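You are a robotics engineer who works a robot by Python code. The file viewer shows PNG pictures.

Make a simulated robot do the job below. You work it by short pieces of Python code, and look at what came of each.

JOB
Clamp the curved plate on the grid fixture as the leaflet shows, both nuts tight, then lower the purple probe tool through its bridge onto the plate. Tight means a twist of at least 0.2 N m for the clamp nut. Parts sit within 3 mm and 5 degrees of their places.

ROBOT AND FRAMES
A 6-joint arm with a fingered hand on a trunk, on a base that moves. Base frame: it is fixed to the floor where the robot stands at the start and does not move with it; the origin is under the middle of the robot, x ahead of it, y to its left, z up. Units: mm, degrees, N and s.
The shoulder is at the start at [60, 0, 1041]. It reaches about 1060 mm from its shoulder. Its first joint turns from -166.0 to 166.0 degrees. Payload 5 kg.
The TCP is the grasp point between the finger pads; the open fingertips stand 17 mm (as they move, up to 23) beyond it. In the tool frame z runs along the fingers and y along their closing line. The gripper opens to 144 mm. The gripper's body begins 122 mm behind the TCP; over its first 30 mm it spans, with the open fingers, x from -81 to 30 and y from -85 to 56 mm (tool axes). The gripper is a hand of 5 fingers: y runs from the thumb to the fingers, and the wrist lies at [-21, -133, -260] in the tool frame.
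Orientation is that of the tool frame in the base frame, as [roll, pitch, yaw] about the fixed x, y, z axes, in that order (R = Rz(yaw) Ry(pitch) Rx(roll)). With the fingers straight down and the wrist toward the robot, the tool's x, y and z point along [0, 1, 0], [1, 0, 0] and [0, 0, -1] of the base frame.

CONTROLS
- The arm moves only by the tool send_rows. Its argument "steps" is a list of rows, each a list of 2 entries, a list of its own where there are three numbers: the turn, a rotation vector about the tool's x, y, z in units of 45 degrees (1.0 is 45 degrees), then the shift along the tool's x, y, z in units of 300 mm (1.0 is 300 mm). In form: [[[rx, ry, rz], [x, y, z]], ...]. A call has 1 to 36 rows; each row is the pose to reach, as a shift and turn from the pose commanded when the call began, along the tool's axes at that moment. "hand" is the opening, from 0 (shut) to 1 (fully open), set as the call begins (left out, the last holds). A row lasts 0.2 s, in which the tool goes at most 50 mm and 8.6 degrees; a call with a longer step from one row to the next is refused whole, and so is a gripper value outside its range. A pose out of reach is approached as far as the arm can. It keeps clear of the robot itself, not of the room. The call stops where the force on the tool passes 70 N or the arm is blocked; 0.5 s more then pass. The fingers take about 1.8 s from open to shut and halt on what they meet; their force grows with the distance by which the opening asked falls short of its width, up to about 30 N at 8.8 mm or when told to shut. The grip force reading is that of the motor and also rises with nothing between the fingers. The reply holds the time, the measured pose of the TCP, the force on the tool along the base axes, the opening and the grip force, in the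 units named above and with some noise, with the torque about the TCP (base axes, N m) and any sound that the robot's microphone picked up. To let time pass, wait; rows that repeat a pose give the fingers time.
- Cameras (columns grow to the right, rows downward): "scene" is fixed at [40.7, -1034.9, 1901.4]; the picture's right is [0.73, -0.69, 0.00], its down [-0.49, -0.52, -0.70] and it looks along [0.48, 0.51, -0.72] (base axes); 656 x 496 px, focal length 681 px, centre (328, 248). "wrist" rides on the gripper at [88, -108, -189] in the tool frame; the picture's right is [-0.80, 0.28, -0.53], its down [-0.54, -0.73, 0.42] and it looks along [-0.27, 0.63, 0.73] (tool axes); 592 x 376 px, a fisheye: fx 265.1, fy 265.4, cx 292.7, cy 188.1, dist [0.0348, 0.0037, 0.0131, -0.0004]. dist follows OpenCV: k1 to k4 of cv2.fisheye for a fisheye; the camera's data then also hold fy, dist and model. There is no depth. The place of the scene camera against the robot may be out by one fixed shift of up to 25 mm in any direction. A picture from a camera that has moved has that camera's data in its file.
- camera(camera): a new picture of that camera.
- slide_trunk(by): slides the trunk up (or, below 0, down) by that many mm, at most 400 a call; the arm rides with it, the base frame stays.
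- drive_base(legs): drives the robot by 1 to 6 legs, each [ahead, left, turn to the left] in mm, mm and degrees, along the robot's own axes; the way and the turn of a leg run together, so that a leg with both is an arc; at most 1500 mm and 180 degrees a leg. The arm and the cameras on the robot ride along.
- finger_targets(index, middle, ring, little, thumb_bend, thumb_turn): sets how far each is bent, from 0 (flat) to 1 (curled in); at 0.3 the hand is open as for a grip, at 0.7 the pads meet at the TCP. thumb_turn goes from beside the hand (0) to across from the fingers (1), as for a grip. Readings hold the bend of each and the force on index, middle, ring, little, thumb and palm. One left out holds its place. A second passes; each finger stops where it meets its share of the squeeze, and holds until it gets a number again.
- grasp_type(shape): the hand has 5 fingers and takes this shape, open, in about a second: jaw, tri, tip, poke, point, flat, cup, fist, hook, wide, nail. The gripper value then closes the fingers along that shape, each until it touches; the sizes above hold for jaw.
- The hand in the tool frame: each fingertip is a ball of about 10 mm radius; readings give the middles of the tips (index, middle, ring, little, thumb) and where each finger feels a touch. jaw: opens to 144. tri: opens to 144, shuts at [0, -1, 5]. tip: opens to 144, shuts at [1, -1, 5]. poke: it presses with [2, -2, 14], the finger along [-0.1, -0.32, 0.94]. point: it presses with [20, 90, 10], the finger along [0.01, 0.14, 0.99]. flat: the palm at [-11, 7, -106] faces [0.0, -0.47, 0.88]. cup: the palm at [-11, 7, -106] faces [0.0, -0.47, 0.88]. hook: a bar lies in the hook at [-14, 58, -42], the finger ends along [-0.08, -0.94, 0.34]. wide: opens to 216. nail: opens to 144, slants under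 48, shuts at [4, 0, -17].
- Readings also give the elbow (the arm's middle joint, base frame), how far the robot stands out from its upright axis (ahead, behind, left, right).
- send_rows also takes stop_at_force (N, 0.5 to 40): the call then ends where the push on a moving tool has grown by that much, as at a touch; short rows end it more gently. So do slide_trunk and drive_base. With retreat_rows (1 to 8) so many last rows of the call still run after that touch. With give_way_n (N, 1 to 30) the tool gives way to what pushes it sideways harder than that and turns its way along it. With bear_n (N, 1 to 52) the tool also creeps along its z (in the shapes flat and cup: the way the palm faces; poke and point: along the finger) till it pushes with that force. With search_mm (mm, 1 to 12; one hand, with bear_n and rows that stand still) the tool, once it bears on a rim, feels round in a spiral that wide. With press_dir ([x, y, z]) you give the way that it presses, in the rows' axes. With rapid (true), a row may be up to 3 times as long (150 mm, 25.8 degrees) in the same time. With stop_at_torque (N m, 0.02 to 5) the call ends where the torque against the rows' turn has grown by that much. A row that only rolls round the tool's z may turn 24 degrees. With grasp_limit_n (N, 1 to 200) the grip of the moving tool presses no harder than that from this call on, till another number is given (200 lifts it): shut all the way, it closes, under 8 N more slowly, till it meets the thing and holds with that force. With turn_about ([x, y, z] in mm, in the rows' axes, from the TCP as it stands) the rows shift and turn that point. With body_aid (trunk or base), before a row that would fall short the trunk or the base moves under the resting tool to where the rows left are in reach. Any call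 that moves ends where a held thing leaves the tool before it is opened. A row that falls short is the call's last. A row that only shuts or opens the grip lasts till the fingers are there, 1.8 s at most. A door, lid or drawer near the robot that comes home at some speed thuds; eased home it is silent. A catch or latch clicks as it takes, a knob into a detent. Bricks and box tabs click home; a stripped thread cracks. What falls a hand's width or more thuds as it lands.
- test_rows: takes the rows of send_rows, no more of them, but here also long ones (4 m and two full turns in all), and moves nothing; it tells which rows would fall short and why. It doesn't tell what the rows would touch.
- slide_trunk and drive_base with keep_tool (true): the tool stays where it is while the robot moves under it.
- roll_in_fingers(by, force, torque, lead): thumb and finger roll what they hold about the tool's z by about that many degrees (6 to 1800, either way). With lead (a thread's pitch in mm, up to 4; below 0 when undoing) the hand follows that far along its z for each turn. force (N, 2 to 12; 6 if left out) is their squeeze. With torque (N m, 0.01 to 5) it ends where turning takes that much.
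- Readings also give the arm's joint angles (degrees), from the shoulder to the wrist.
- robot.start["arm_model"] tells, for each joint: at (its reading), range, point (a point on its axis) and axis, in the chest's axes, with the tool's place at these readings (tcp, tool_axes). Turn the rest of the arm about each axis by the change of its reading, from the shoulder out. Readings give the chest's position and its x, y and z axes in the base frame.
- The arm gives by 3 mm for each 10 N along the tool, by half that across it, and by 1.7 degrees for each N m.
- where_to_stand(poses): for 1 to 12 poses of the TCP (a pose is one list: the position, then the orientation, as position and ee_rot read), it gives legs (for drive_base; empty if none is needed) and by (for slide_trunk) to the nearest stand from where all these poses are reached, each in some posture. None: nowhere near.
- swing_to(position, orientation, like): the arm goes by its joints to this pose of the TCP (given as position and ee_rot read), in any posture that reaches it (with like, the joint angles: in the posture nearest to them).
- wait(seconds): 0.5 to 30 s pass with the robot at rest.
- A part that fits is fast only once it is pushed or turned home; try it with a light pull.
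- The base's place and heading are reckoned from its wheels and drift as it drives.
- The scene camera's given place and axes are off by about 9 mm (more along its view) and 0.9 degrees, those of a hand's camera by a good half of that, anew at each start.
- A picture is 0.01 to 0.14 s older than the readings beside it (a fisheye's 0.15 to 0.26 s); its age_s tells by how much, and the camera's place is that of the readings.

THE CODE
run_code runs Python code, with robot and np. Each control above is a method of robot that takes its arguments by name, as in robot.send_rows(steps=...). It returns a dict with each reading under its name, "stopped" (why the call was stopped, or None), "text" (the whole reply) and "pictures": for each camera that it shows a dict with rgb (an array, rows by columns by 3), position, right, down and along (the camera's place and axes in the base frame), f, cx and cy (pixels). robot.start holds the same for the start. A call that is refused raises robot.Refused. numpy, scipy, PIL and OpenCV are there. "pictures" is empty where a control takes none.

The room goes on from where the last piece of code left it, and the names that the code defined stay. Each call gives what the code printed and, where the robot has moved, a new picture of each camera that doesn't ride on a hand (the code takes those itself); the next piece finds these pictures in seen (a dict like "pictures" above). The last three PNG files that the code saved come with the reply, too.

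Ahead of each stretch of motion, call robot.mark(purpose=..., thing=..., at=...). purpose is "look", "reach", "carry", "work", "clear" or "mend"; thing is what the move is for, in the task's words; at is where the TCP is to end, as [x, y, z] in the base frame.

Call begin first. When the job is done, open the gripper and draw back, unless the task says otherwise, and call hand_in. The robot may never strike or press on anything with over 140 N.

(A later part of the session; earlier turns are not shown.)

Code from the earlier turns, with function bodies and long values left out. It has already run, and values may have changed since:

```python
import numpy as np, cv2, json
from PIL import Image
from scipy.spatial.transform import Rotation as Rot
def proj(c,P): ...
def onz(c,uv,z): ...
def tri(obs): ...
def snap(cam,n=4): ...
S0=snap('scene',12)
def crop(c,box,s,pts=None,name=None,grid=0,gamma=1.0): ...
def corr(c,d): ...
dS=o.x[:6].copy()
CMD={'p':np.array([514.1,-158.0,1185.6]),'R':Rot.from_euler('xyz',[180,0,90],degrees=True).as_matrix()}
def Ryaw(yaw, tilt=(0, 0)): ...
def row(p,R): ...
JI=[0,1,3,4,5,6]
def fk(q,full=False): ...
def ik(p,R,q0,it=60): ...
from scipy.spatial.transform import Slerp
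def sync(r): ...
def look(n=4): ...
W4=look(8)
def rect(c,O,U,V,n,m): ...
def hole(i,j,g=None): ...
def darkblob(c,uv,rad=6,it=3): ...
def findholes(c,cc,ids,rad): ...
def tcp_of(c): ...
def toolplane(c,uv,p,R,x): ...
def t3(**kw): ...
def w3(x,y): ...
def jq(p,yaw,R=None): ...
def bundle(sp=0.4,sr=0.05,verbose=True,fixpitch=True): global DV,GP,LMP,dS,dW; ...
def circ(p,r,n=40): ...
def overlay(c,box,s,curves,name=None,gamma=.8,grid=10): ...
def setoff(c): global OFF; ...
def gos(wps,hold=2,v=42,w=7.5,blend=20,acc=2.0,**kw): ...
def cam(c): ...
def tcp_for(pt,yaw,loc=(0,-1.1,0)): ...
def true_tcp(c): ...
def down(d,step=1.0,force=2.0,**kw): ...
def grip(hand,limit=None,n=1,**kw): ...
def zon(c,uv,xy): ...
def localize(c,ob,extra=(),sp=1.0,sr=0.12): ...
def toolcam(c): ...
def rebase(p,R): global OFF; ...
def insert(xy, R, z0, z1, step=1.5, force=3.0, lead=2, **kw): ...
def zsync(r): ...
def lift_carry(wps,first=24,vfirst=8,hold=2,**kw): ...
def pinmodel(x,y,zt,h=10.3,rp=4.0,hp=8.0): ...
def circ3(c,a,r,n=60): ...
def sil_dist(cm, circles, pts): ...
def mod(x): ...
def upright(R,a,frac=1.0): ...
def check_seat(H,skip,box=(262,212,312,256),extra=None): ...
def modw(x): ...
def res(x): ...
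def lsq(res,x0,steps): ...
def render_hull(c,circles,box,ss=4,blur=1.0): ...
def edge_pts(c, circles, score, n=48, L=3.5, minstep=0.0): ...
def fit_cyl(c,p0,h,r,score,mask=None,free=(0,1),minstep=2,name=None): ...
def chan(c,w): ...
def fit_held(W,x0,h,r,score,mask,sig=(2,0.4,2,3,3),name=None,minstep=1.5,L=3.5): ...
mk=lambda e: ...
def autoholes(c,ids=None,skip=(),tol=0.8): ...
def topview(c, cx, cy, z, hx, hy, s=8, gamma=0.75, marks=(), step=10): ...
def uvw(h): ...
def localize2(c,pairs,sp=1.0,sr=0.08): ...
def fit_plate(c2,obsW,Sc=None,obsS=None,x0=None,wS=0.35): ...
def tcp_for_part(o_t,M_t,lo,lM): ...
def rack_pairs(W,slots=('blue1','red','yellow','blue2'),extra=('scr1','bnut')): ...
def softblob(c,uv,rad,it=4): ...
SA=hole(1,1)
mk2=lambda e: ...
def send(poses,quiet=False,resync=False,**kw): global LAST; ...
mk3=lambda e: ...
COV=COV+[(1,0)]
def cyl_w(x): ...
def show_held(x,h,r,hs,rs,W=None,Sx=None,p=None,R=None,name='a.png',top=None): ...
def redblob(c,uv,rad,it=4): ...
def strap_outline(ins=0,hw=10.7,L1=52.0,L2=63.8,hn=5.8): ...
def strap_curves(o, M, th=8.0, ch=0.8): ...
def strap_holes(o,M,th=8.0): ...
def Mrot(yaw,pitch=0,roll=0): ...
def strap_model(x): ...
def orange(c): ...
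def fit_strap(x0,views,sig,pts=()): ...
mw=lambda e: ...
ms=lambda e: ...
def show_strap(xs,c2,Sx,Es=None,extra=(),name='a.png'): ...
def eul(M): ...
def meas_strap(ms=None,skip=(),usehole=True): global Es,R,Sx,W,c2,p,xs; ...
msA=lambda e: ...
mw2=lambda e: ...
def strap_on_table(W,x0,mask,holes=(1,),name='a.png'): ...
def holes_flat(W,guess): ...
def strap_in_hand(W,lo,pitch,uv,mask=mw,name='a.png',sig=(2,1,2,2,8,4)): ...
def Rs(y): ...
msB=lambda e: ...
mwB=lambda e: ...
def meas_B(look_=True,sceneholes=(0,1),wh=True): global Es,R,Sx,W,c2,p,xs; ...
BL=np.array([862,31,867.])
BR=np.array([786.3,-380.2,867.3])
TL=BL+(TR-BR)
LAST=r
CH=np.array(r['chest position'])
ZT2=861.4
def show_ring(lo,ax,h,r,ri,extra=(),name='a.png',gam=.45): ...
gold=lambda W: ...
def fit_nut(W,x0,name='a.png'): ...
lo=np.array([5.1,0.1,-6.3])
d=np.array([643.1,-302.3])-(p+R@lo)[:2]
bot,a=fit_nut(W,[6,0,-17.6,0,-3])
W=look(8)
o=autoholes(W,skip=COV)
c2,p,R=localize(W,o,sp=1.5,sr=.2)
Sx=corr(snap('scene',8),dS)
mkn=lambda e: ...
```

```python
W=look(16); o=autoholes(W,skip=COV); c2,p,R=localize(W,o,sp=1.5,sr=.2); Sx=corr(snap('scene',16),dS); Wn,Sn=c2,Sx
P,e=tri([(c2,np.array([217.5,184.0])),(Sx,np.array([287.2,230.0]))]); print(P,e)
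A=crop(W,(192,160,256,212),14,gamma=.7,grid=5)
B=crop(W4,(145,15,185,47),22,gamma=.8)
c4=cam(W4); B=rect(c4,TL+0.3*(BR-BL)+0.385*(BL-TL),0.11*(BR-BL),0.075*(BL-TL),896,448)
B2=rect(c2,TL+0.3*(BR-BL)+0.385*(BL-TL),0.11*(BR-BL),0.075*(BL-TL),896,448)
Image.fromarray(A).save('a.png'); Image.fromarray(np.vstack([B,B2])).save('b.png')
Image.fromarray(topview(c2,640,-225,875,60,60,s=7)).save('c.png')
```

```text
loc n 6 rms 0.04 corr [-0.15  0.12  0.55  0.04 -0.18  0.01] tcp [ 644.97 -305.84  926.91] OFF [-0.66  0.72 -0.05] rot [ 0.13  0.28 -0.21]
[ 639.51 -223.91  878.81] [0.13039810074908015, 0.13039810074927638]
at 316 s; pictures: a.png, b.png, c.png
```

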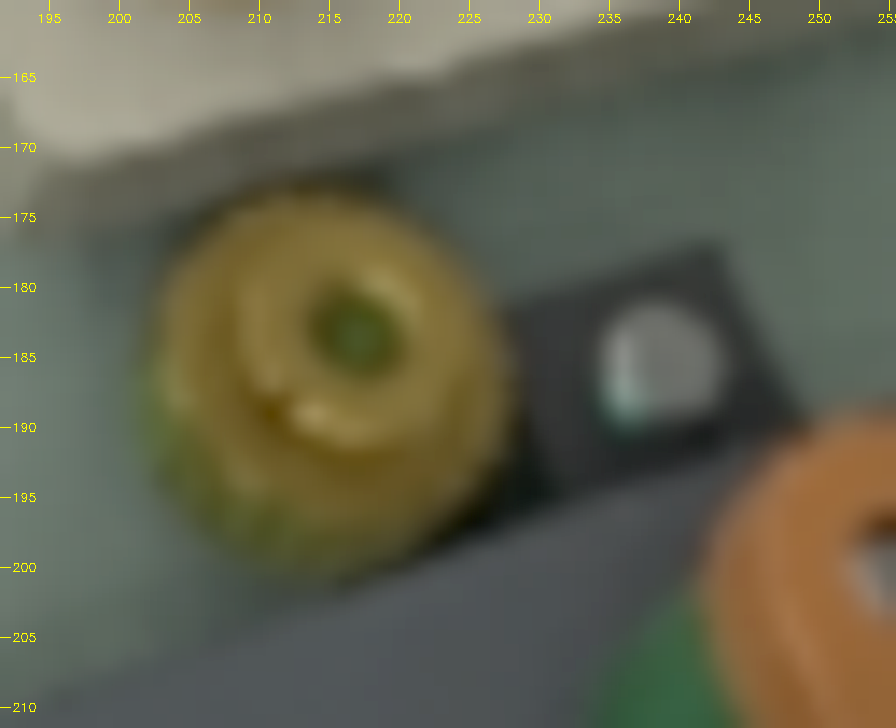

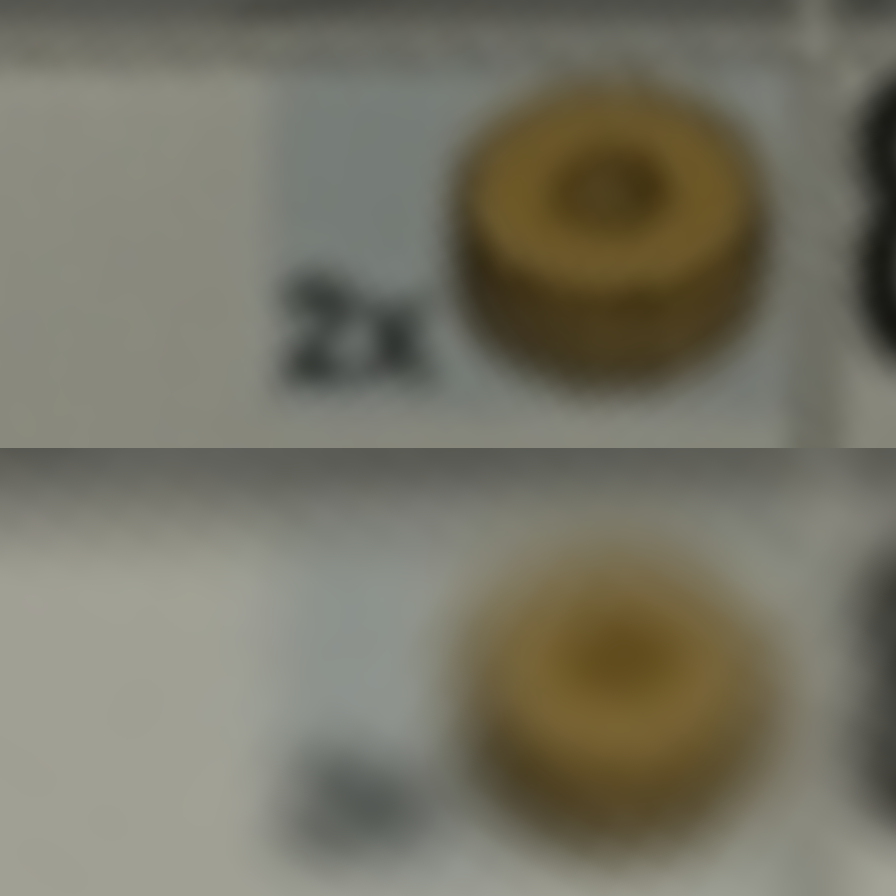

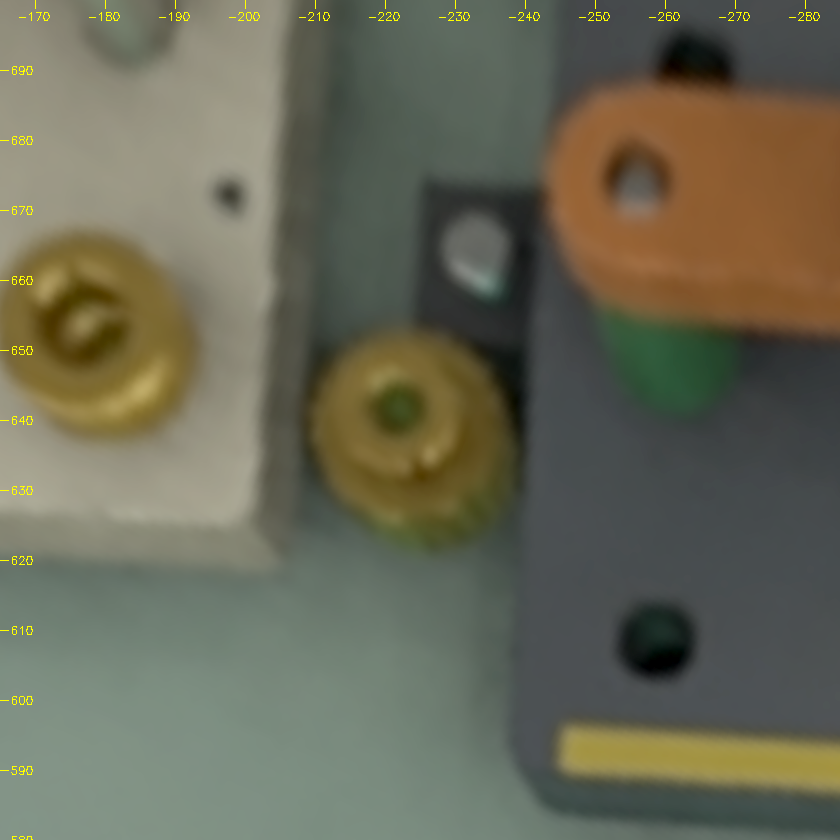

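```python
def nut_curves(o,ax,hk=12.0,hc=4.0,rk=14.0,rc=8.5,ch=0.9):
    # o: centre of the flat face; ax: from the flat face to the collar
    a=np.array(ax,float); a/=np.linalg.norm(a); o=np.array(o,float)
    def c3(h,r):
        u=np.cross(a,[0.3,1,0.1]); u/=np.linalg.norm(u); v=np.cross(a,u); t=np.linspace(0,2*np.pi,60,endpoint=False)
        return o+h*a+r*(np.cos(t)[:,None]*u+np.sin(t)[:,None]*v)
    return [c3(ch,rk),c3(hk-ch,rk),c3(hk,rc),c3(hk+hc-.6,rc),c3(hk+hc,3.9),c3(0,rk-ch),c3(hk,rk-ch),c3(0,3.9)]
cv=nut_curves([639.3,-223.8,861.8],[0,0,1],12,4.5)[:5]
A=overlay(Wn,(192,160,246,212),15,cv,None,.7,5); B=overlay(Sn,(274,220,300,246),30,cv,None,.7,5)
Image.fromarray(np.hstack([A,B])).save('a.png')
s0=corr(S0,dS)
print('table front edge',onz(s0,np.array([[190,196],[300,311],[430,447.]]),ZT2),'right edge',onz(s0,np.array([[435,447],[620,294.]]),ZT2))
print('screw head',tri([(Wn,np.array([239.2,184.8])),(s0,redblob(S0,proj(s0,[662,-233,872])[0],3) if False else proj(s0,[662,-233,872])[0])]))
def chain(poses,q=None):
    q=np.array(LAST['joint angles'])[JI] if q is None else q; out=[]
    for P_,R_ in poses:
        pa,Ra=fk(q); sl=Slerp([0,1],Rot.from_matrix([Ra,R_]))
        for t in np.linspace(0.1,1,10): q,e=ik(pa+(np.array(P_)-CH-pa)*t,sl(t).as_matrix(),q,20)
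        out.append((q.round(),round(e,1)))
    return out
for sp_,ys in (((740,-600),(90,105,120)),((800,-620),(90,105)),((720,-640),(10,30))):
    for y in ys:
        print(sp_,y)
        for t_,(q_,e) in zip((0,-40,0,50),chain([(np.array([*sp_,875.])-Ryaw(y,(0,-t_))@[0,0,5],Ryaw(y,(0,-t_))) for t_ in (0,-40,0,50)])): print('   ',t_,q_,e)
print(Ryaw(90,(0,-50))@np.array([88,-108,-189.]))
```

```text
table front edge [[ 560.75   21.68  861.4 ]
 [ 525.8  -393.43  861.4 ]
 [ 495.73 -749.27  861.4 ]] right edge [[ 501.68 -754.82  861.4 ]
 [1008.12 -788.47  861.4 ]]
screw head (array([ 664.24, -232.28,  872.28]), [2.046741273640132, 2.0467412736406634])
(740, -600) 90
    0 [ 38.  19.  98.  25.  44. -74.] 0.0
    -40 [ 50.  41.  75.  29.  89. -83.] 0.0
    0 [ 38.  19.  98.  25.  44. -74.] 0.0
    50 [  16.   11.  121. -114.   30.   53.] 0.0
(740, -600) 105
    0 [ 40.  23.  92.  25.  58. -94.] 0.0
    -40 [ 48.  52.  56.  16. 108. -93.] 0.0
    0 [ 40.  23.  92.  25.  58. -94.] 0.0
    50 [  26.    7.  121.  164.    2. -172.] 288.6
(740, -600) 120
    0 [  41.   28.   84.   21.   72. -110.] 0.0
    -40 [  45.   68.   28.   -3.  135. -107.] 0.0
    0 [  41.   28.   84.   21.   72. -110.] 0.0
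    50 [  31.    6.  126.  123.   20. -172.] 176.5
(800, -620) 90
    0 [ 36.  28.  85.  21.  47. -69.] 0.0
    -40 [ 47.  52.  57.  27.  92. -76.] 0.0
    0 [ 36.  28.  85.  21.  47. -69.] 0.0
    50 [  16.   20.  109. -107.   29.   46.] 0.0
(800, -620) 105
    0 [ 38.  33.  78.  21.  61. -89.] 0.0
    -40 [ 46.  73.  19.  10. 121. -85.] 0.0
    0 [ 38.  33.  78.  21.  61. -89.] 0.0
    50 [ 23.  16. 115.  39. -14. -91.] 0.0
(720, -640) 10
    0 [ 24.  19.  98. -57.  56.  65.] 0.0
    -40 [  39.    7.  124. -164.    4.  172.] 238.6
    0 [ 24.  19.  98. -57.  56.  65.] 0.0
    50 [ 15.  56.  50. -97. 122.   9.] 0.0
(720, -640) 30
    0 [ 29.  15. 103. -45.  39.  46.] 0.0
    -40 [ 47.  12. 119.  85.  25. -61.] 0.0
    0 [ 29.  15. 103. -45.  39.  46.] 0.0
    50 [ 12.  41.  76. -89.  95.  23.] 0.0
[-108.    201.35   54.07]
at 316 s; pictures: a.png
```

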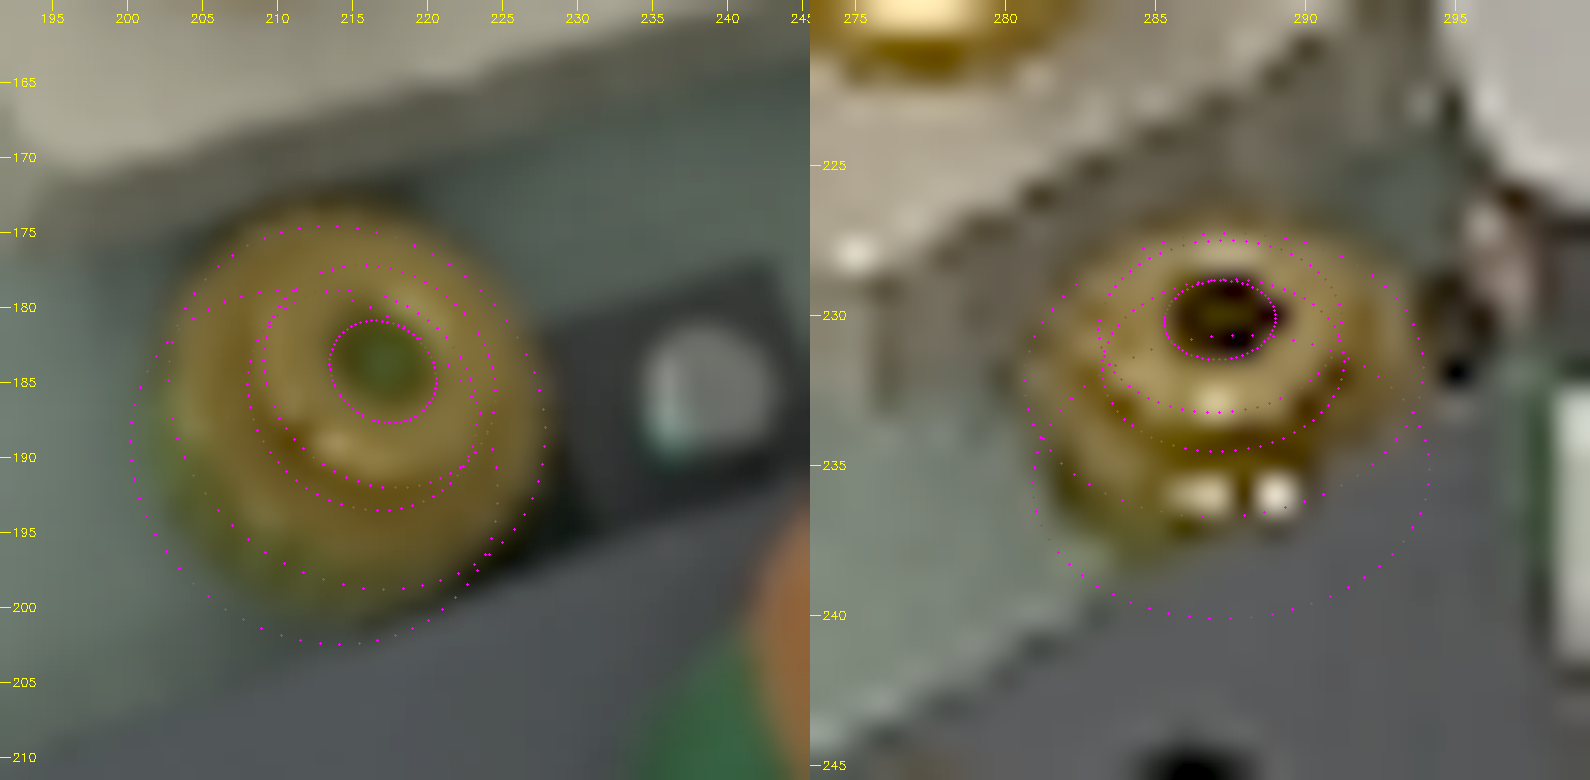

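```python
rebase(p,R)
nut=np.array([639.7,-222.9])
robot.mark(purpose='mend',thing='first clamp nut',at=[632,-223,888])
Rn=Ryaw(88)
print(robot.test_rows(steps=[row([645,-300,958],Ryaw(120)),row([640,-245,962],Ryaw(96)),row([632,-223.5,905],Rn),row([596,-221,888],Rn),row([607,-221,876],Rn),row([607,-221,960],Ryaw(95))])['text'])
```

```text
every row is in reach
fingertips at the last pose, as now bent (base frame): [[632.0, -218.0, 976.0], [603.0, -236.0, 1028.0], [599.0, -259.0, 1039.0], [601.0, -276.0, 1050.0], [579.0, -223.0, 977.0]]
at 316 s; pictures: scene
```

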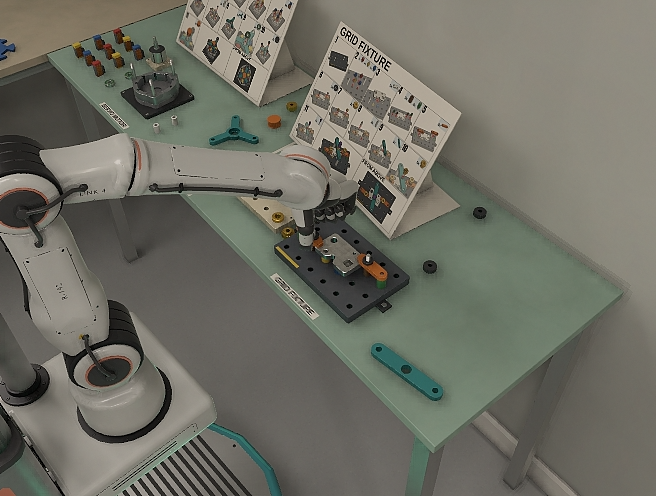

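```python
p0=CMD['p'].copy()
gos([(p0+[0,0,28],Ryaw(120)),([636,-232,962],Ryaw(94))],hold=0,blend=15)
r=robot.grasp_type(shape='tip'); LAST=r
gos([([633,-224,945],Ryaw(90)),([631,-223.5,908],Rn)],v=8,w=2,hold=2,hand=0.27,stop_at_force=5)
print(LAST['fingertips'])
W=look(8); o=autoholes(W,skip=COV); c2,p,R=localize(W,o,sp=1.5,sr=.2); Sx=corr(snap('scene',8),dS)
cv=nut_curves([nut[0],nut[1],862.5],[0,0,1],12,4.5)[:5]
A=overlay(c2,(230,180,330,280),8,cv,None,.7,10); B=overlay(Sx,(255,185,335,265),10,cv,None,.7,10)
Image.fromarray(np.hstack([A,B])).save('a.png'); print(p+R@np.array(LAST['fingertips'][0]))
```

```text
{'stopped': None, 'time_s': 317.8, 'position': [636.1, -233.8, 963.4], 'ee_rot': [-180.0, 0.1, 94.0], 'contact_force': [-0.3, 0.4, 1.1], 'ft_torque': [-0.05, -0.01, 0.01], 'gripper_width': 30.9, 'gripper_force': 0.1, 'finger forces': [0.1, 0.0, 0.0, 0.1, 0.0, 0.0], 'joint angles': [-4.8, -19.9, 0.0, 128.4, -11.3, 40.1, -8.9]}
{'stopped': None, 'time_s': 321.8, 'position': [629.6, -225.3, 909.0], 'ee_rot': [-179.8, 0.1, 88.4], 'contact_force': [-0.3, 0.8, -0.8], 'ft_torque': [-0.02, -0.02, -0.01], 'gripper_width': 39.4, 'gripper_force': 0.1, 'finger forces': [0.1, 0.0, 0.1, 0.0, 0.1, 0.1], 'joint angles': [-8.7, -17.8, 0.0, 134.5, -21.7, 32.0, 12.3]}
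[[-0.2, 29.3, 6.3], [-11.3, -5.7, -67.1], [-34.9, -9.5, -78.2], [-51.0, -12.1, -87.5], [0.1, -30.0, 4.2]]
loc n 6 rms 0.06 corr [ 0.45 -0.39 -0.78  0.13 -0.15  0.08] tcp [ 629.97 -223.28  909.5 ] OFF [-1.03  0.22  1.5 ] rot [ 0.11  0.12 -0.47]
[ 659.24 -224.25  903.15]
at 322 s; pictures: scene, a.png
```

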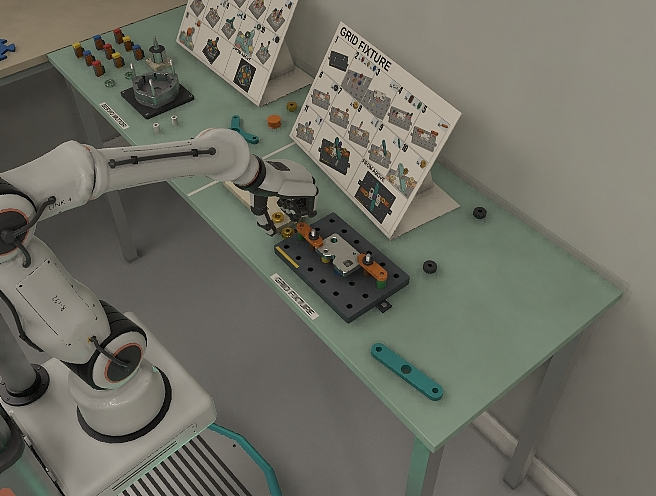

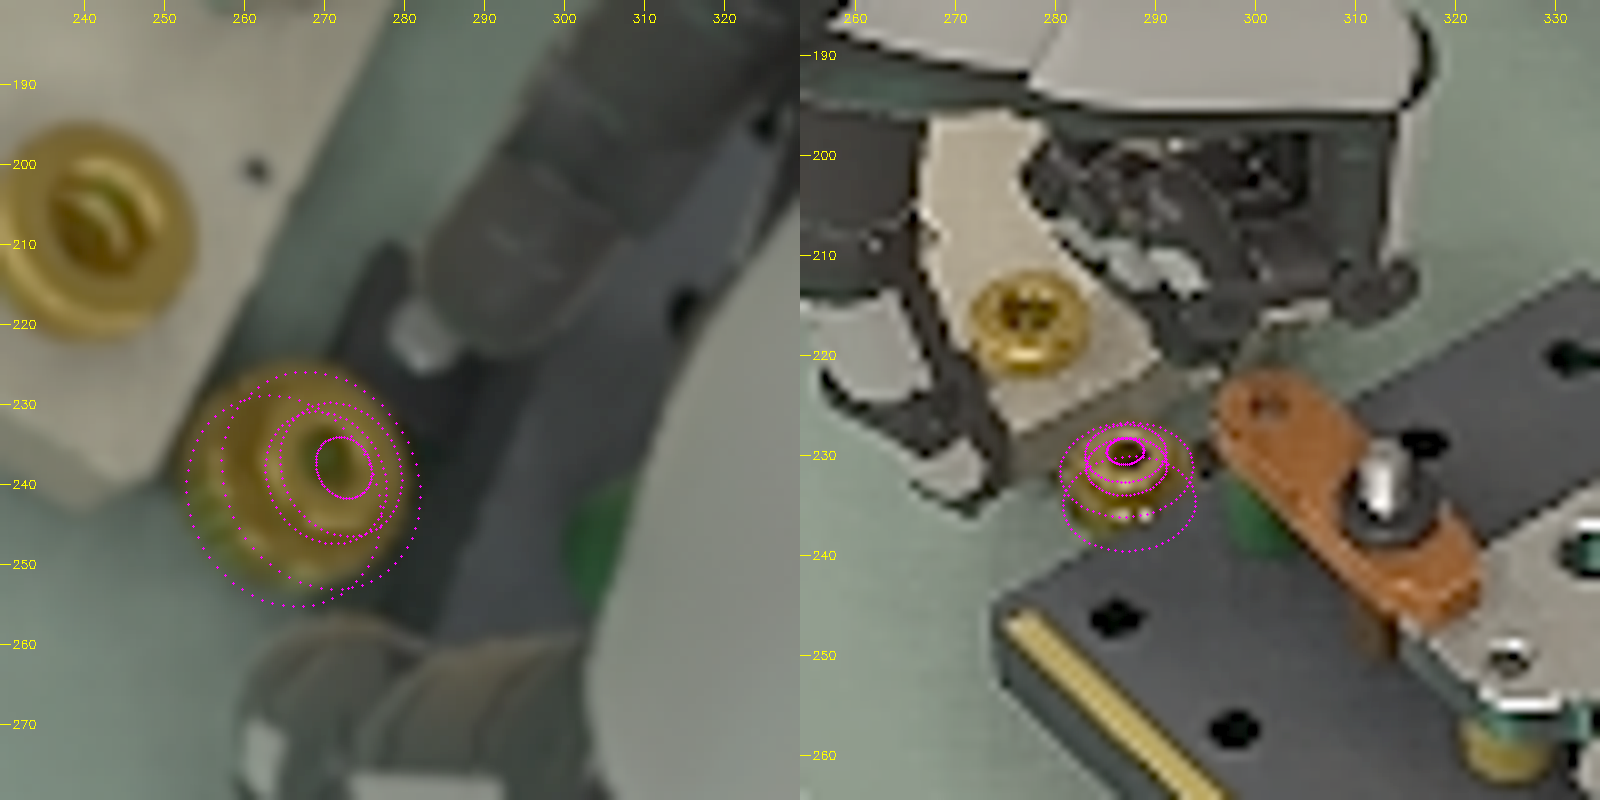

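```python
rebase(p,R); ix=np.array([0,29.0,6.2]); Rn=Ryaw(91,(0,-3))
a1=np.array([659.8,-221.5,882.6])-Rn@ix; a2=np.array([623.5,-219,882.4])-Rn@ix
r=gos([(a1+[0,0,9],Rn),(a1,Rn)],v=6,blend=4,hold=0,stop_at_force=3.5); print(r.get('touch'))
if not r['stopped'] or r['position'][2]<892:
    a2[2]=CMD['p'][2]
    r=gos([(a2,Rn)],v=4,hold=2,stop_at_force=9); print(r.get('touch'))
W=look(8); o=autoholes(W,skip=COV); c2,p,R=localize(W,o,sp=1.5,sr=.2); Sx=corr(snap('scene',8),dS)
cv=nut_curves([606,-219,862.5],[0,0,1],12,4.5)[:5]
A=overlay(c2,(230,180,330,280),8,cv,None,.7,10); B=overlay(Sx,(245,190,325,270),10,cv,None,.7,10)
Image.fromarray(np.hstack([A,B])).save('a.png'); print(p+R@np.array(LAST['fingertips'][0]))
```

```text
{'stopped': None, 'time_s': 323.5, 'position': [630.8, -223.4, 887.3], 'ee_rot': [180.0, 3.0, 90.6], 'contact_force': [-0.1, -0.7, -0.2], 'ft_torque': [-0.01, 0.01, -0.04], 'gripper_width': 39.4, 'gripper_force': 0.1, 'finger forces': [0.0, 0.1, 0.1, 0.1, 0.0, 0.1], 'joint angles': [-10.3, -15.9, 0.0, 136.0, -27.3, 28.7, 17.0]}
None
{'stopped': None, 'time_s': 326.4, 'position': [595.9, -220.9, 888.2], 'ee_rot': [179.9, 3.0, 90.6], 'contact_force': [0.1, 0.4, 0.4], 'ft_torque': [0.0, -0.03, 0.0], 'gripper_width': 40.4, 'gripper_force': 0.1, 'finger forces': [0.3, 0.1, 0.0, 0.0, 0.0, 0.0], 'joint angles': [-12.2, -22.2, 0.0, 141.2, -29.3, 30.6, 19.2]}
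None
loc n 5 rms 0.17 corr [-0.48  0.5  -1.18  0.08 -0.04  0.08] tcp [ 595.21 -219.35  887.75] OFF [ 0.71 -0.17 -1.05] rot [-0.26  0.01  0.19]
[ 624.24 -219.81  882.62]
at 326 s; pictures: scene, a.png
```

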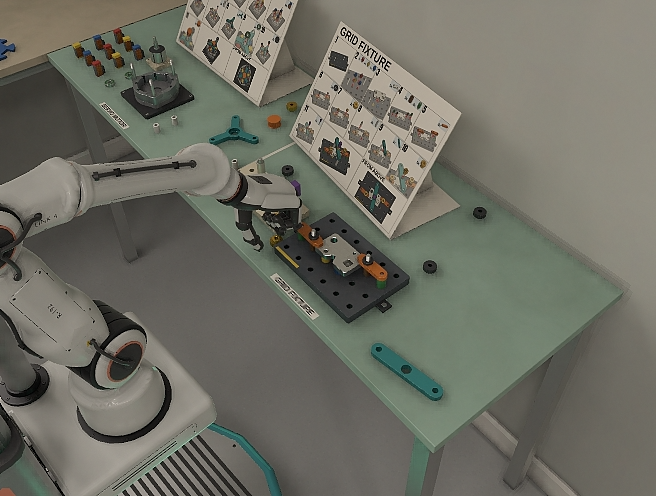

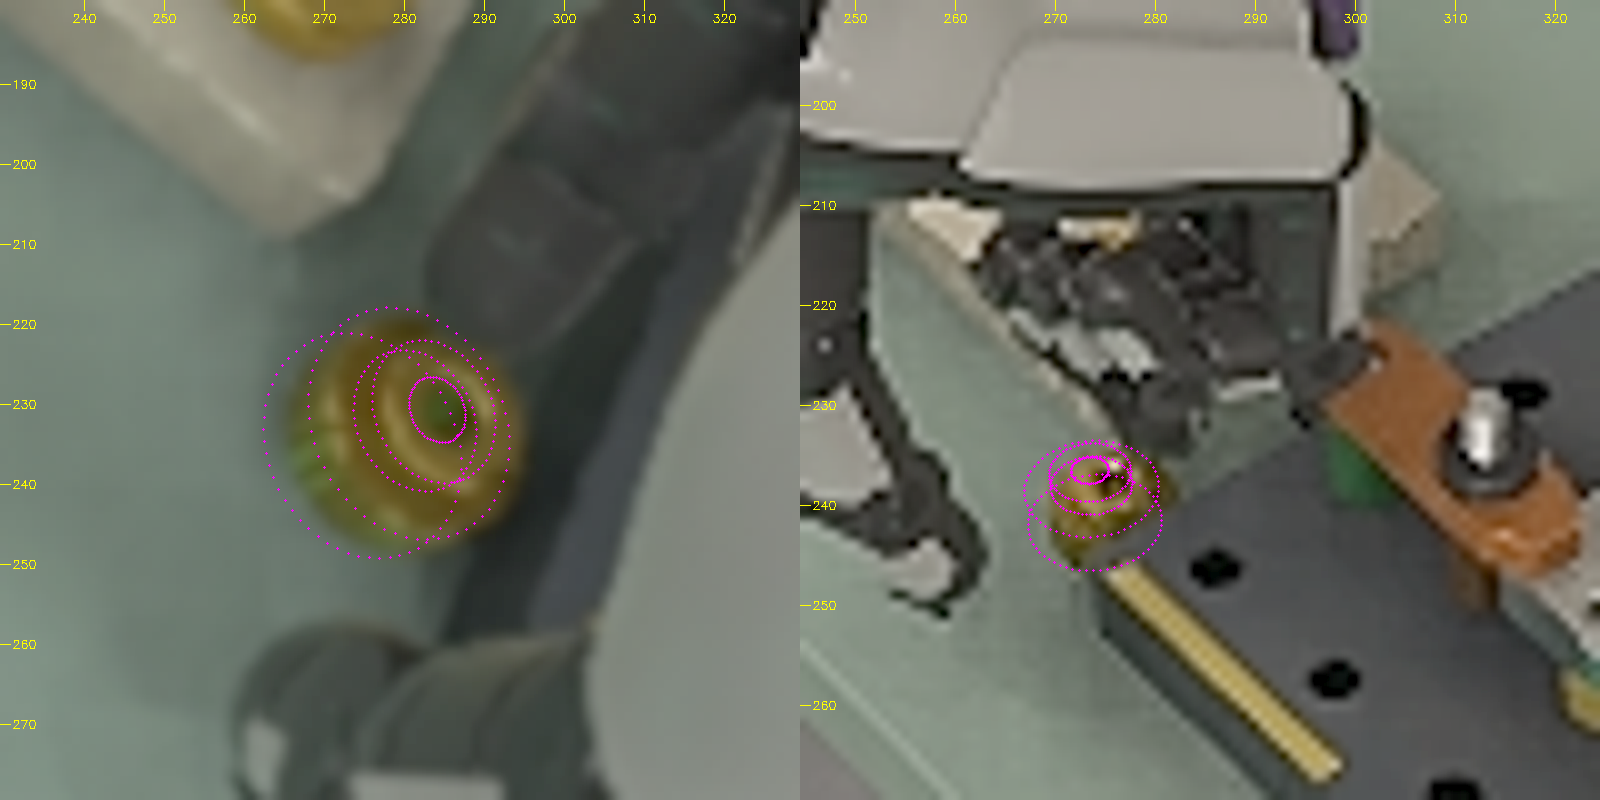

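```python
def goldsc(c): return chan(c,(0.5,0.7,-1.2))
def fit_nutw(c,o,ax,mask,free,hole=None,dims=(12.0,4.5,13.8),sig=None,name='a.png',L=4,holeside=1,box=None,minstep=3):
    # x: o(3), tilt(2), hk, hc, rk
    ax=np.array(ax,float); u=np.cross(ax,[0.3,1,0.1]); u/=np.linalg.norm(u); v=np.cross(ax,u)
    x0=np.r_[o,0,0,dims]; x=x0.copy(); free=list(free); sig=np.array(sig if sig is not None else [5,5,3,5,5,1,1,.5],float)
    def mod(x):
        a=ax+np.radians(x[3])*u+np.radians(x[4])*v; a/=np.linalg.norm(a); return nut_curves(x[:3],a,x[5],x[6],x[7]),a
    for it in range(2):
        cs,a=mod(x); E,s=edge_pts(c,[cs[i] for i in (0,1,3,5,6)],goldsc(c),n=60,L=L,minstep=minstep); E=E[np.array([mask(e) for e in E])]
        def res(y):
            z=x.copy(); z[free]=y; cs,a=mod(z); d=sil_dist(c,[cs[i] for i in (0,1,3,5,6)],E)/.4; out=[d/(1+(d/2)**2)**.25,(z-x0)/sig]
            if hole is not None:
                hp=z[:3]+a*((z[5]+z[6]-.6) if holeside==1 else .6)
                for cm,uv,s_ in hole: out.append((proj(cm,hp)[0]-uv)/s_)
            return np.concatenate(out)
        y,f=lsq(res,x[free],np.array([.15,.15,.15,.7,.7,.15,.15,.1])[free]); x[free]=y
    cs,a=mod(x); print('nut',x,'axis',a,'n',len(E),'rms %.2f'%(np.sqrt((f[:len(E)]**2).mean())*.4))
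    uu=proj(c,x[:3]+6*a)[0].astype(int); b=(uu[0]-25,uu[1]-25,uu[0]+25,uu[1]+25)
    im=overlay(c,b,16,cs[:5] if holeside==1 else [cs[0],cs[1],cs[3],cs[7]],None,.65,5)
    for e in E: cv2.circle(im,(int((e[0]-b[0]+.5)*16),int((e[1]-b[1]+.5)*16)),3,(0,255,255),1)
    if name: Image.fromarray(im).save(name)
    return x,a,im
x,a,im=fit_nutw(c2,[608,-221,862.3],[0,0,1],lambda e:not(e[0]>282 and e[1]<226),(0,1,5,6,7),hole=[(c2,np.array([284.9,230.6]),.3)])
B=overlay(Sx,(262,227,289,254),30,nut_curves(x[:3],a,*x[5:8])[:5],None,.7,5)
Image.fromarray(np.hstack([im,B[:800]])).save('a.png')
```

```text
nut [ 607.91 -221.66  862.3     0.      0.     10.64    3.88   13.54] axis [0. 0. 1.] n 52 rms 0.22
at 326 s; pictures: a.png
```

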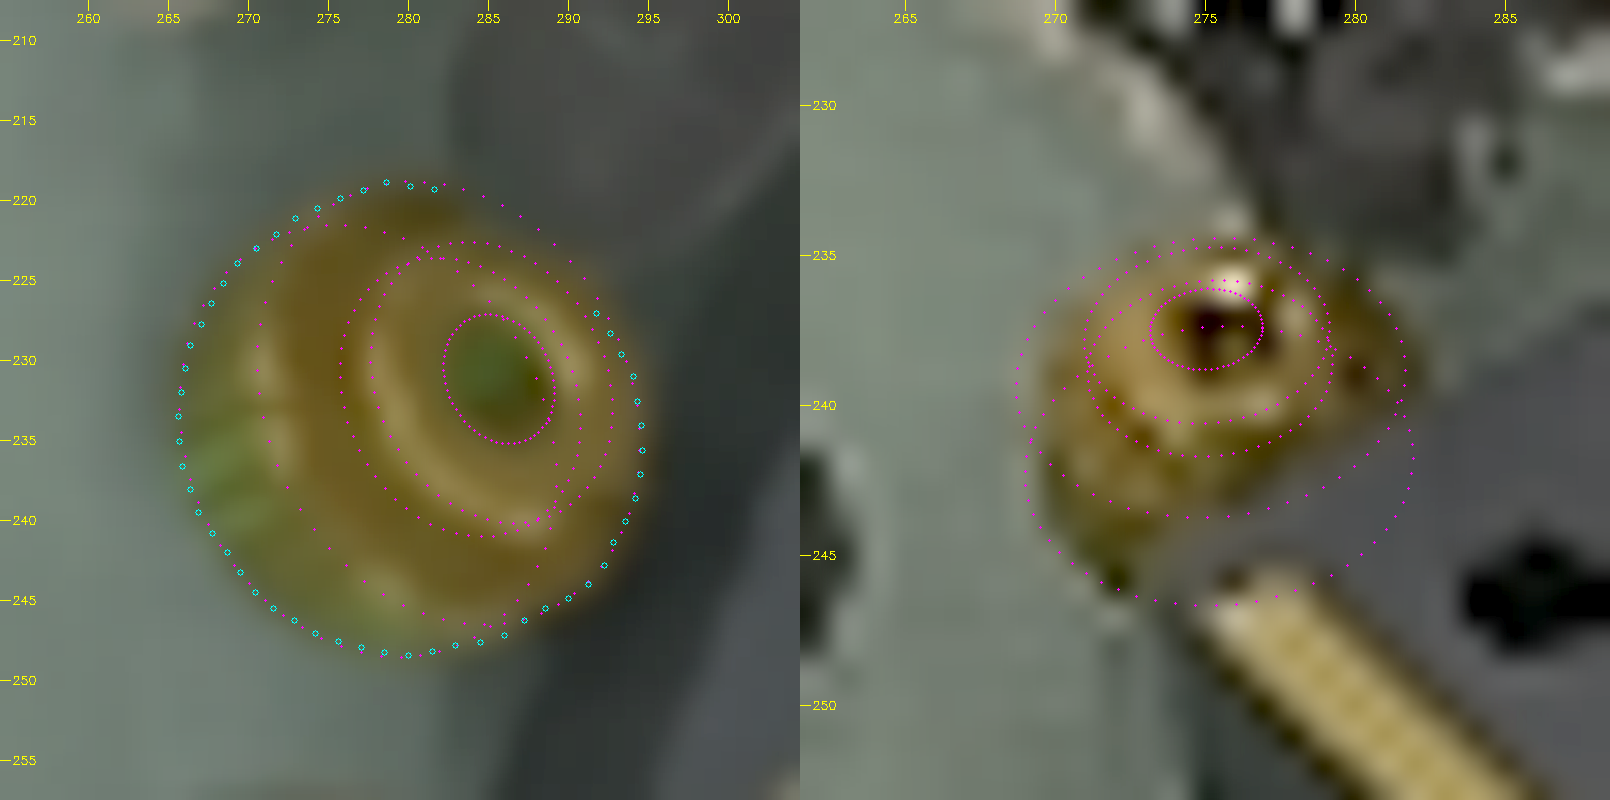

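```python
rebase(p,R); nut=np.array([608.2,-221.9]); Rn=Ryaw(89,(0,-11)); PC=np.array([0.2,-0.9,5.2])
a1=np.array([nut[0],nut[1],882.5])-Rn@PC; a2=np.array([nut[0],nut[1],872.8])-Rn@PC
r=gos([(a1,Rn),(a2,Rn)],v=5,w=3,blend=3,hold=0,stop_at_force=3); print(r.get('touch'))
r=send([(CMD['p'].copy(),CMD['R'])]*4,bear_n=2,press_dir=list(Rn.T@[0,0,-1])); print(r.get('touch'),r['fingertips'])
W=look(8); o=autoholes(W,skip=COV); c2,p,R=localize(W,o,sp=1.5,sr=.2)
ND=(10.8,4.0,13.6)
x,a,im=fit_nutw(c2,[608,-221.7,862.3],[0,0,1],lambda e:e[1]<252 and not(e[0]>282 and e[1]<226),(0,1),dims=ND)
print(R.T@(x[:3]+[0,0,9.8]-p),p+R@PC)
```

```text
{'stopped': None, 'time_s': 328.1, 'position': [609.2, -222.7, 878.6], 'ee_rot': [-179.9, 11.2, 88.7], 'contact_force': [0.0, 0.6, -0.1], 'ft_torque': [-0.02, 0.01, 0.01], 'gripper_width': 40.4, 'gripper_force': 0.1, 'finger forces': [0.0, 0.1, 0.0, 0.0, 0.2, 0.0], 'joint angles': [-18.9, -16.6, 0.0, 138.4, -51.2, 37.2, 37.7]}
None
{'stopped': None, 'time_s': 329.4, 'position': [608.7, -222.6, 877.9], 'ee_rot': [179.9, 11.0, 88.7], 'contact_force': [-0.7, 0.2, 3.9], 'ft_torque': [0.01, -0.02, 0.01], 'gripper_width': 35.5, 'gripper_force': 0.0, 'finger forces': [1.8, 0.1, 0.1, 0.0, 1.6, 0.1], 'joint angles': [-18.9, -16.7, 0.0, 138.5, -51.2, 37.2, 37.7]}
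[[3.8, 32.2, 18.2], None, None, None, [5.0, -34.6, 18.0]] [[0.1, 29.2, 5.8], [-12.2, -6.4, -66.6], [-34.9, -9.5, -78.2], [-51.0, -12.1, -87.5], [0.4, -29.7, 5.0]]
loc n 6 rms 0.11 corr [-0.06 -1.15 -0.31  0.15  0.05  0.11] tcp [ 609.87 -222.12  878.45] OFF [ 0.75 -1.    0.51] rot [-0.21 -0.13  0.25]
nut [ 608.36 -221.93  862.3     0.      0.     10.8     4.     13.6 ] axis [0. 0. 1.] n 44 rms 0.17
[ 1.38 -1.54  6.2 ] [ 608.97 -222.91  873.31]
at 329 s; pictures: scene, a.png
```

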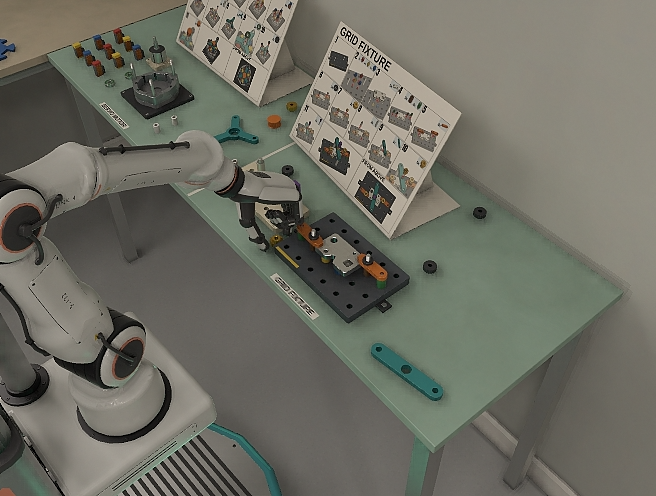

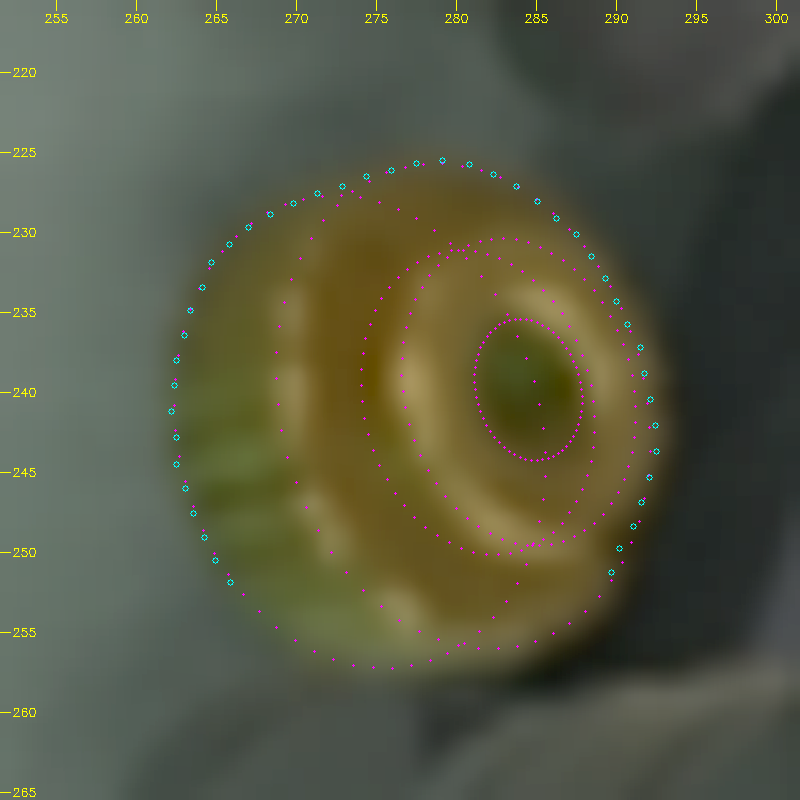

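```python
rebase(p,R)
r=send([(CMD['p'].copy(),CMD['R'])]*5,hand=0,grasp_limit_n=5,bear_n=2,press_dir=list(R.T@[0,0,-1])); print(r['fingertips'][0],r['fingertips'][4],r.get('touch'))
W0=look(4)
if min(r['finger forces'][4],r['finger forces'][0])>2:
    p0=CMD['p'].copy()
    r=send([(p0+[0,0,z],CMD['R']) for z in (2,5,8,8)])
    print(r['fingertips'][0],r['fingertips'][4],r.get('touch'))
W=look(6)
cv=[(c-p)@R for c in nut_curves(x[:3],a,*ND)[:5]]
Image.fromarray(np.hstack([overlay(toolcam(w),(252,215,302,265),16,cv,None,.6) for w in (W0,W)])).save('a.png')
```

```text
{'stopped': None, 'time_s': 330.9, 'position': [609.1, -222.9, 877.6], 'ee_rot': [-180.0, 11.1, 88.7], 'contact_force': [-0.8, 0.3, 1.7], 'ft_torque': [0.0, -0.03, -0.04], 'gripper_width': 24.0, 'gripper_force': 5.2, 'finger forces': [5.2, 0.1, 0.0, 0.0, 4.5, 0.0], 'joint angles': [-18.8, -16.6, 0.0, 138.4, -51.2, 37.2, 37.7]}
[1.0, 19.7, 5.3] [-0.3, -23.3, 3.8] [[0.8, 13.8, 9.0], None, None, None, [1.1, -14.6, 7.0]]
{'stopped': None, 'time_s': 332.2, 'position': [608.2, -222.4, 886.2], 'ee_rot': [-180.0, 11.1, 88.7], 'contact_force': [-0.2, 0.3, 0.4], 'ft_torque': [0.01, 0.0, -0.01], 'gripper_width': 18.5, 'gripper_force': 3.1, 'finger forces': [0.4, 0.0, 0.0, 0.0, 0.0, 0.0], 'joint angles': [-18.9, -17.4, 0.0, 137.8, -50.2, 38.4, 35.8]}
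[1.0, 16.3, 5.3] [1.0, -18.5, 3.8] None
at 332 s; pictures: scene, a.png
```

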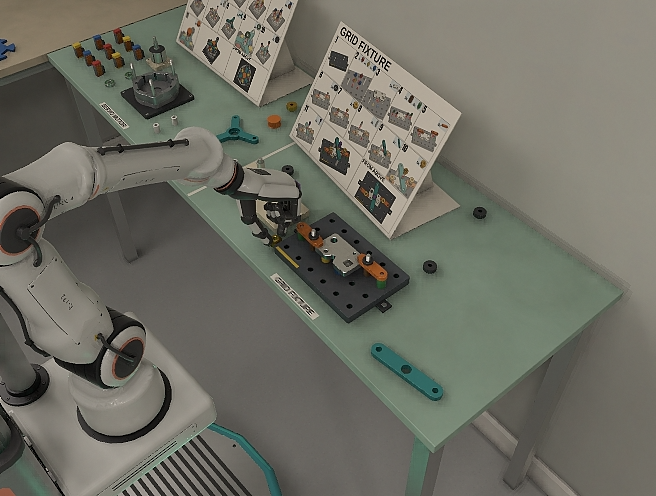

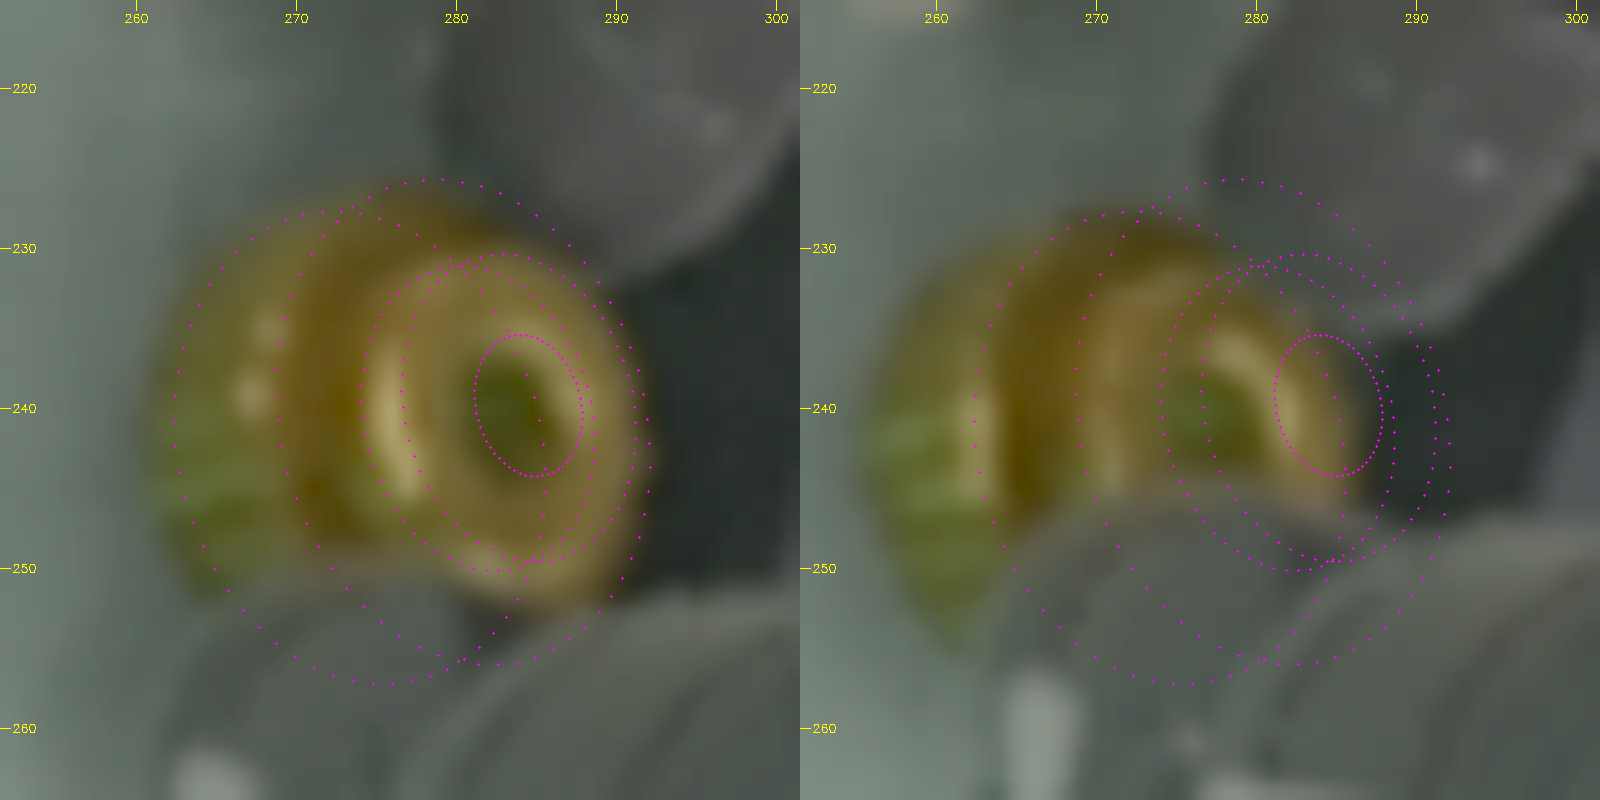

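```python
grip(0.27)
W=look(8); o=autoholes(W,skip=COV); c2,p,R=localize(W,o,sp=1.5,sr=.2)
x,a,im=fit_nutw(c2,[607.5,-221.7,861.5],[0,0,1],lambda e:e[1]<252 and not(e[0]>282 and e[1]<226),(0,1),dims=ND)
rebase(p,R); print(p+R@ix)
nut=x[:2].copy(); dv=np.array([np.cos(np.radians(158)),np.sin(np.radians(158))])
R1=Ryaw(92,(0,-8)); R2=Ryaw(112,(0,-3))
i1=np.r_[nut-20*dv,882.4]; i2=np.r_[nut+(31-16.5)*dv,882.2]
a1=i1-R1@ix; a2=i2-R2@ix; print(i1,i2,a1,a2)
Rp=Ryaw(165); n2=nut+31*dv
print(robot.test_rows(steps=[row(a1,R1),row(a2,R2),row(a2+[12,0,50],Ryaw(140)),row([n2[0],n2[1],935],Rp),row([n2[0],n2[1],855],Rp)])['text'])
print(chain([(a1,R1),(a2,R2),([n2[0],n2[1],935],Rp),([n2[0],n2[1],855],Rp)]))
BC=np.array([3.4,-1.5,-16.5])
for y in (150,165):
  for sp_ in ((660,105),):
    ps=[([n2[0],n2[1],900],Rp),([600,-50,900],Rp)]+[(np.array([*sp_,875.5])-Ryaw(y,(0,-t_))@BC,Ryaw(y,(0,-t_))) for t_ in (0,20,40,60,78,40,-10,65,0)]
    print(y,sp_); [print('  ',c_) for c_ in chain(ps)]
```

```text
{'stopped': None, 'time_s': 333.5, 'position': [608.4, -221.9, 885.8], 'ee_rot': [-180.0, 11.1, 88.7], 'contact_force': [0.3, 0.3, 0.5], 'ft_torque': [-0.02, 0.0, 0.01], 'gripper_width': 38.5, 'gripper_force': 0.0, 'finger forces': [0.0, 0.0, 0.1, 0.0, 0.1, 0.0], 'joint angles': [-19.0, -17.3, 0.0, 137.8, -50.3, 38.4, 36.0]}
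tips [0.3, 28.8, 6.1] [0.5, -30.7, 5.2]
loc n 5 rms 0.20 corr [-0.69  0.49 -1.12  0.03  0.    0.16] tcp [ 609.57 -221.63  885.35] OFF [-0.3  0.5 -1.1] rot [ 0.11 -0.   -0.03]
nut [ 607.34 -220.98  861.5     0.      0.     10.8     4.     13.6 ] axis [0. 0. 1.] n 42 rms 0.24
[ 638.55 -223.43  879.34]
[ 625.89 -228.47  882.4 ] [ 593.9  -215.55  882.2 ] [ 596.87 -228.62  888.54] [ 566.89 -226.11  888.39]
every row is in reach
fingertips at the last pose, as now bent (base frame): [[586.0, -183.0, 850.0], [589.0, -219.0, 923.0], [610.0, -230.0, 934.0], [625.0, -236.0, 943.0], [570.0, -241.0, 851.0]]
[(array([-15., -21., 140., -39.,  34.,  24.]), np.float64(0.0)), (array([ -2., -27., 144.,  13.,  33., -45.]), np.float64(0.0)), (array([   8.,   -8.,  122.,   18.,   79., -122.]), np.float64(0.0)), (array([   8.,   -2.,  128.,   26.,   68., -128.]), np.float64(0.0))]
150 (660, 105)
   (array([   8.,   -6.,  125.,   21.,   74., -124.]), np.float64(0.0))
   (array([ -15.,   -1.,  120.,   28.,   58., -101.]), np.float64(0.0))
   (array([-32.,  16., 105.,  26.,  34., -63.]), np.float64(0.0))
   (array([-41.,  12., 112., -19.,  18., -17.]), np.float64(0.0))
   (array([-51.,  12., 117., -91.,  28.,  42.]), np.float64(0.0))
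   (array([ -58.,   17.,  120., -119.,   52.,   51.]), np.float64(0.0))
   (array([ -63.,   26.,  121., -136.,   75.,   46.]), np.float64(0.0))
   (array([-51.,  12., 117., -91.,  28.,  42.]), np.float64(0.0))
   (array([-28.,  20., 102.,  33.,  45., -71.]), np.float64(0.0))
   (array([ -60.,   19.,  121., -124.,   58.,   50.]), np.float64(0.0))
   (array([-32.,  16., 105.,  26.,  34., -63.]), np.float64(0.0))
165 (660, 105)
   (array([   8.,   -6.,  125.,   21.,   74., -124.]), np.float64(0.0))
   (array([ -15.,   -1.,  120.,   28.,   58., -101.]), np.float64(0.0))
   (array([-30.,  20., 100.,  29.,  47., -85.]), np.float64(0.0))
   (array([-37.,  12., 112.,  25.,  21., -76.]), np.float64(0.0))
   (array([ -45.,    9.,  121., -107.,   10.,   54.]), np.float64(0.0))
   (array([ -52.,   12.,  128., -143.,   39.,   68.]), np.float64(0.0))
   (array([ -57.,   20.,  131., -157.,   67.,   60.]), np.float64(0.0))
   (array([ -45.,    9.,  121., -107.,   10.,   54.]), np.float64(0.0))
   (array([-27.,  25.,  94.,  29.,  59., -87.]), np.float64(0.0))
   (array([ -54.,   14.,  129., -147.,   47.,   66.]), np.float64(0.0))
   (array([-30.,  20., 100.,  30.,  47., -85.]), np.float64(0.0))
at 334 s; pictures: scene, a.png
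```

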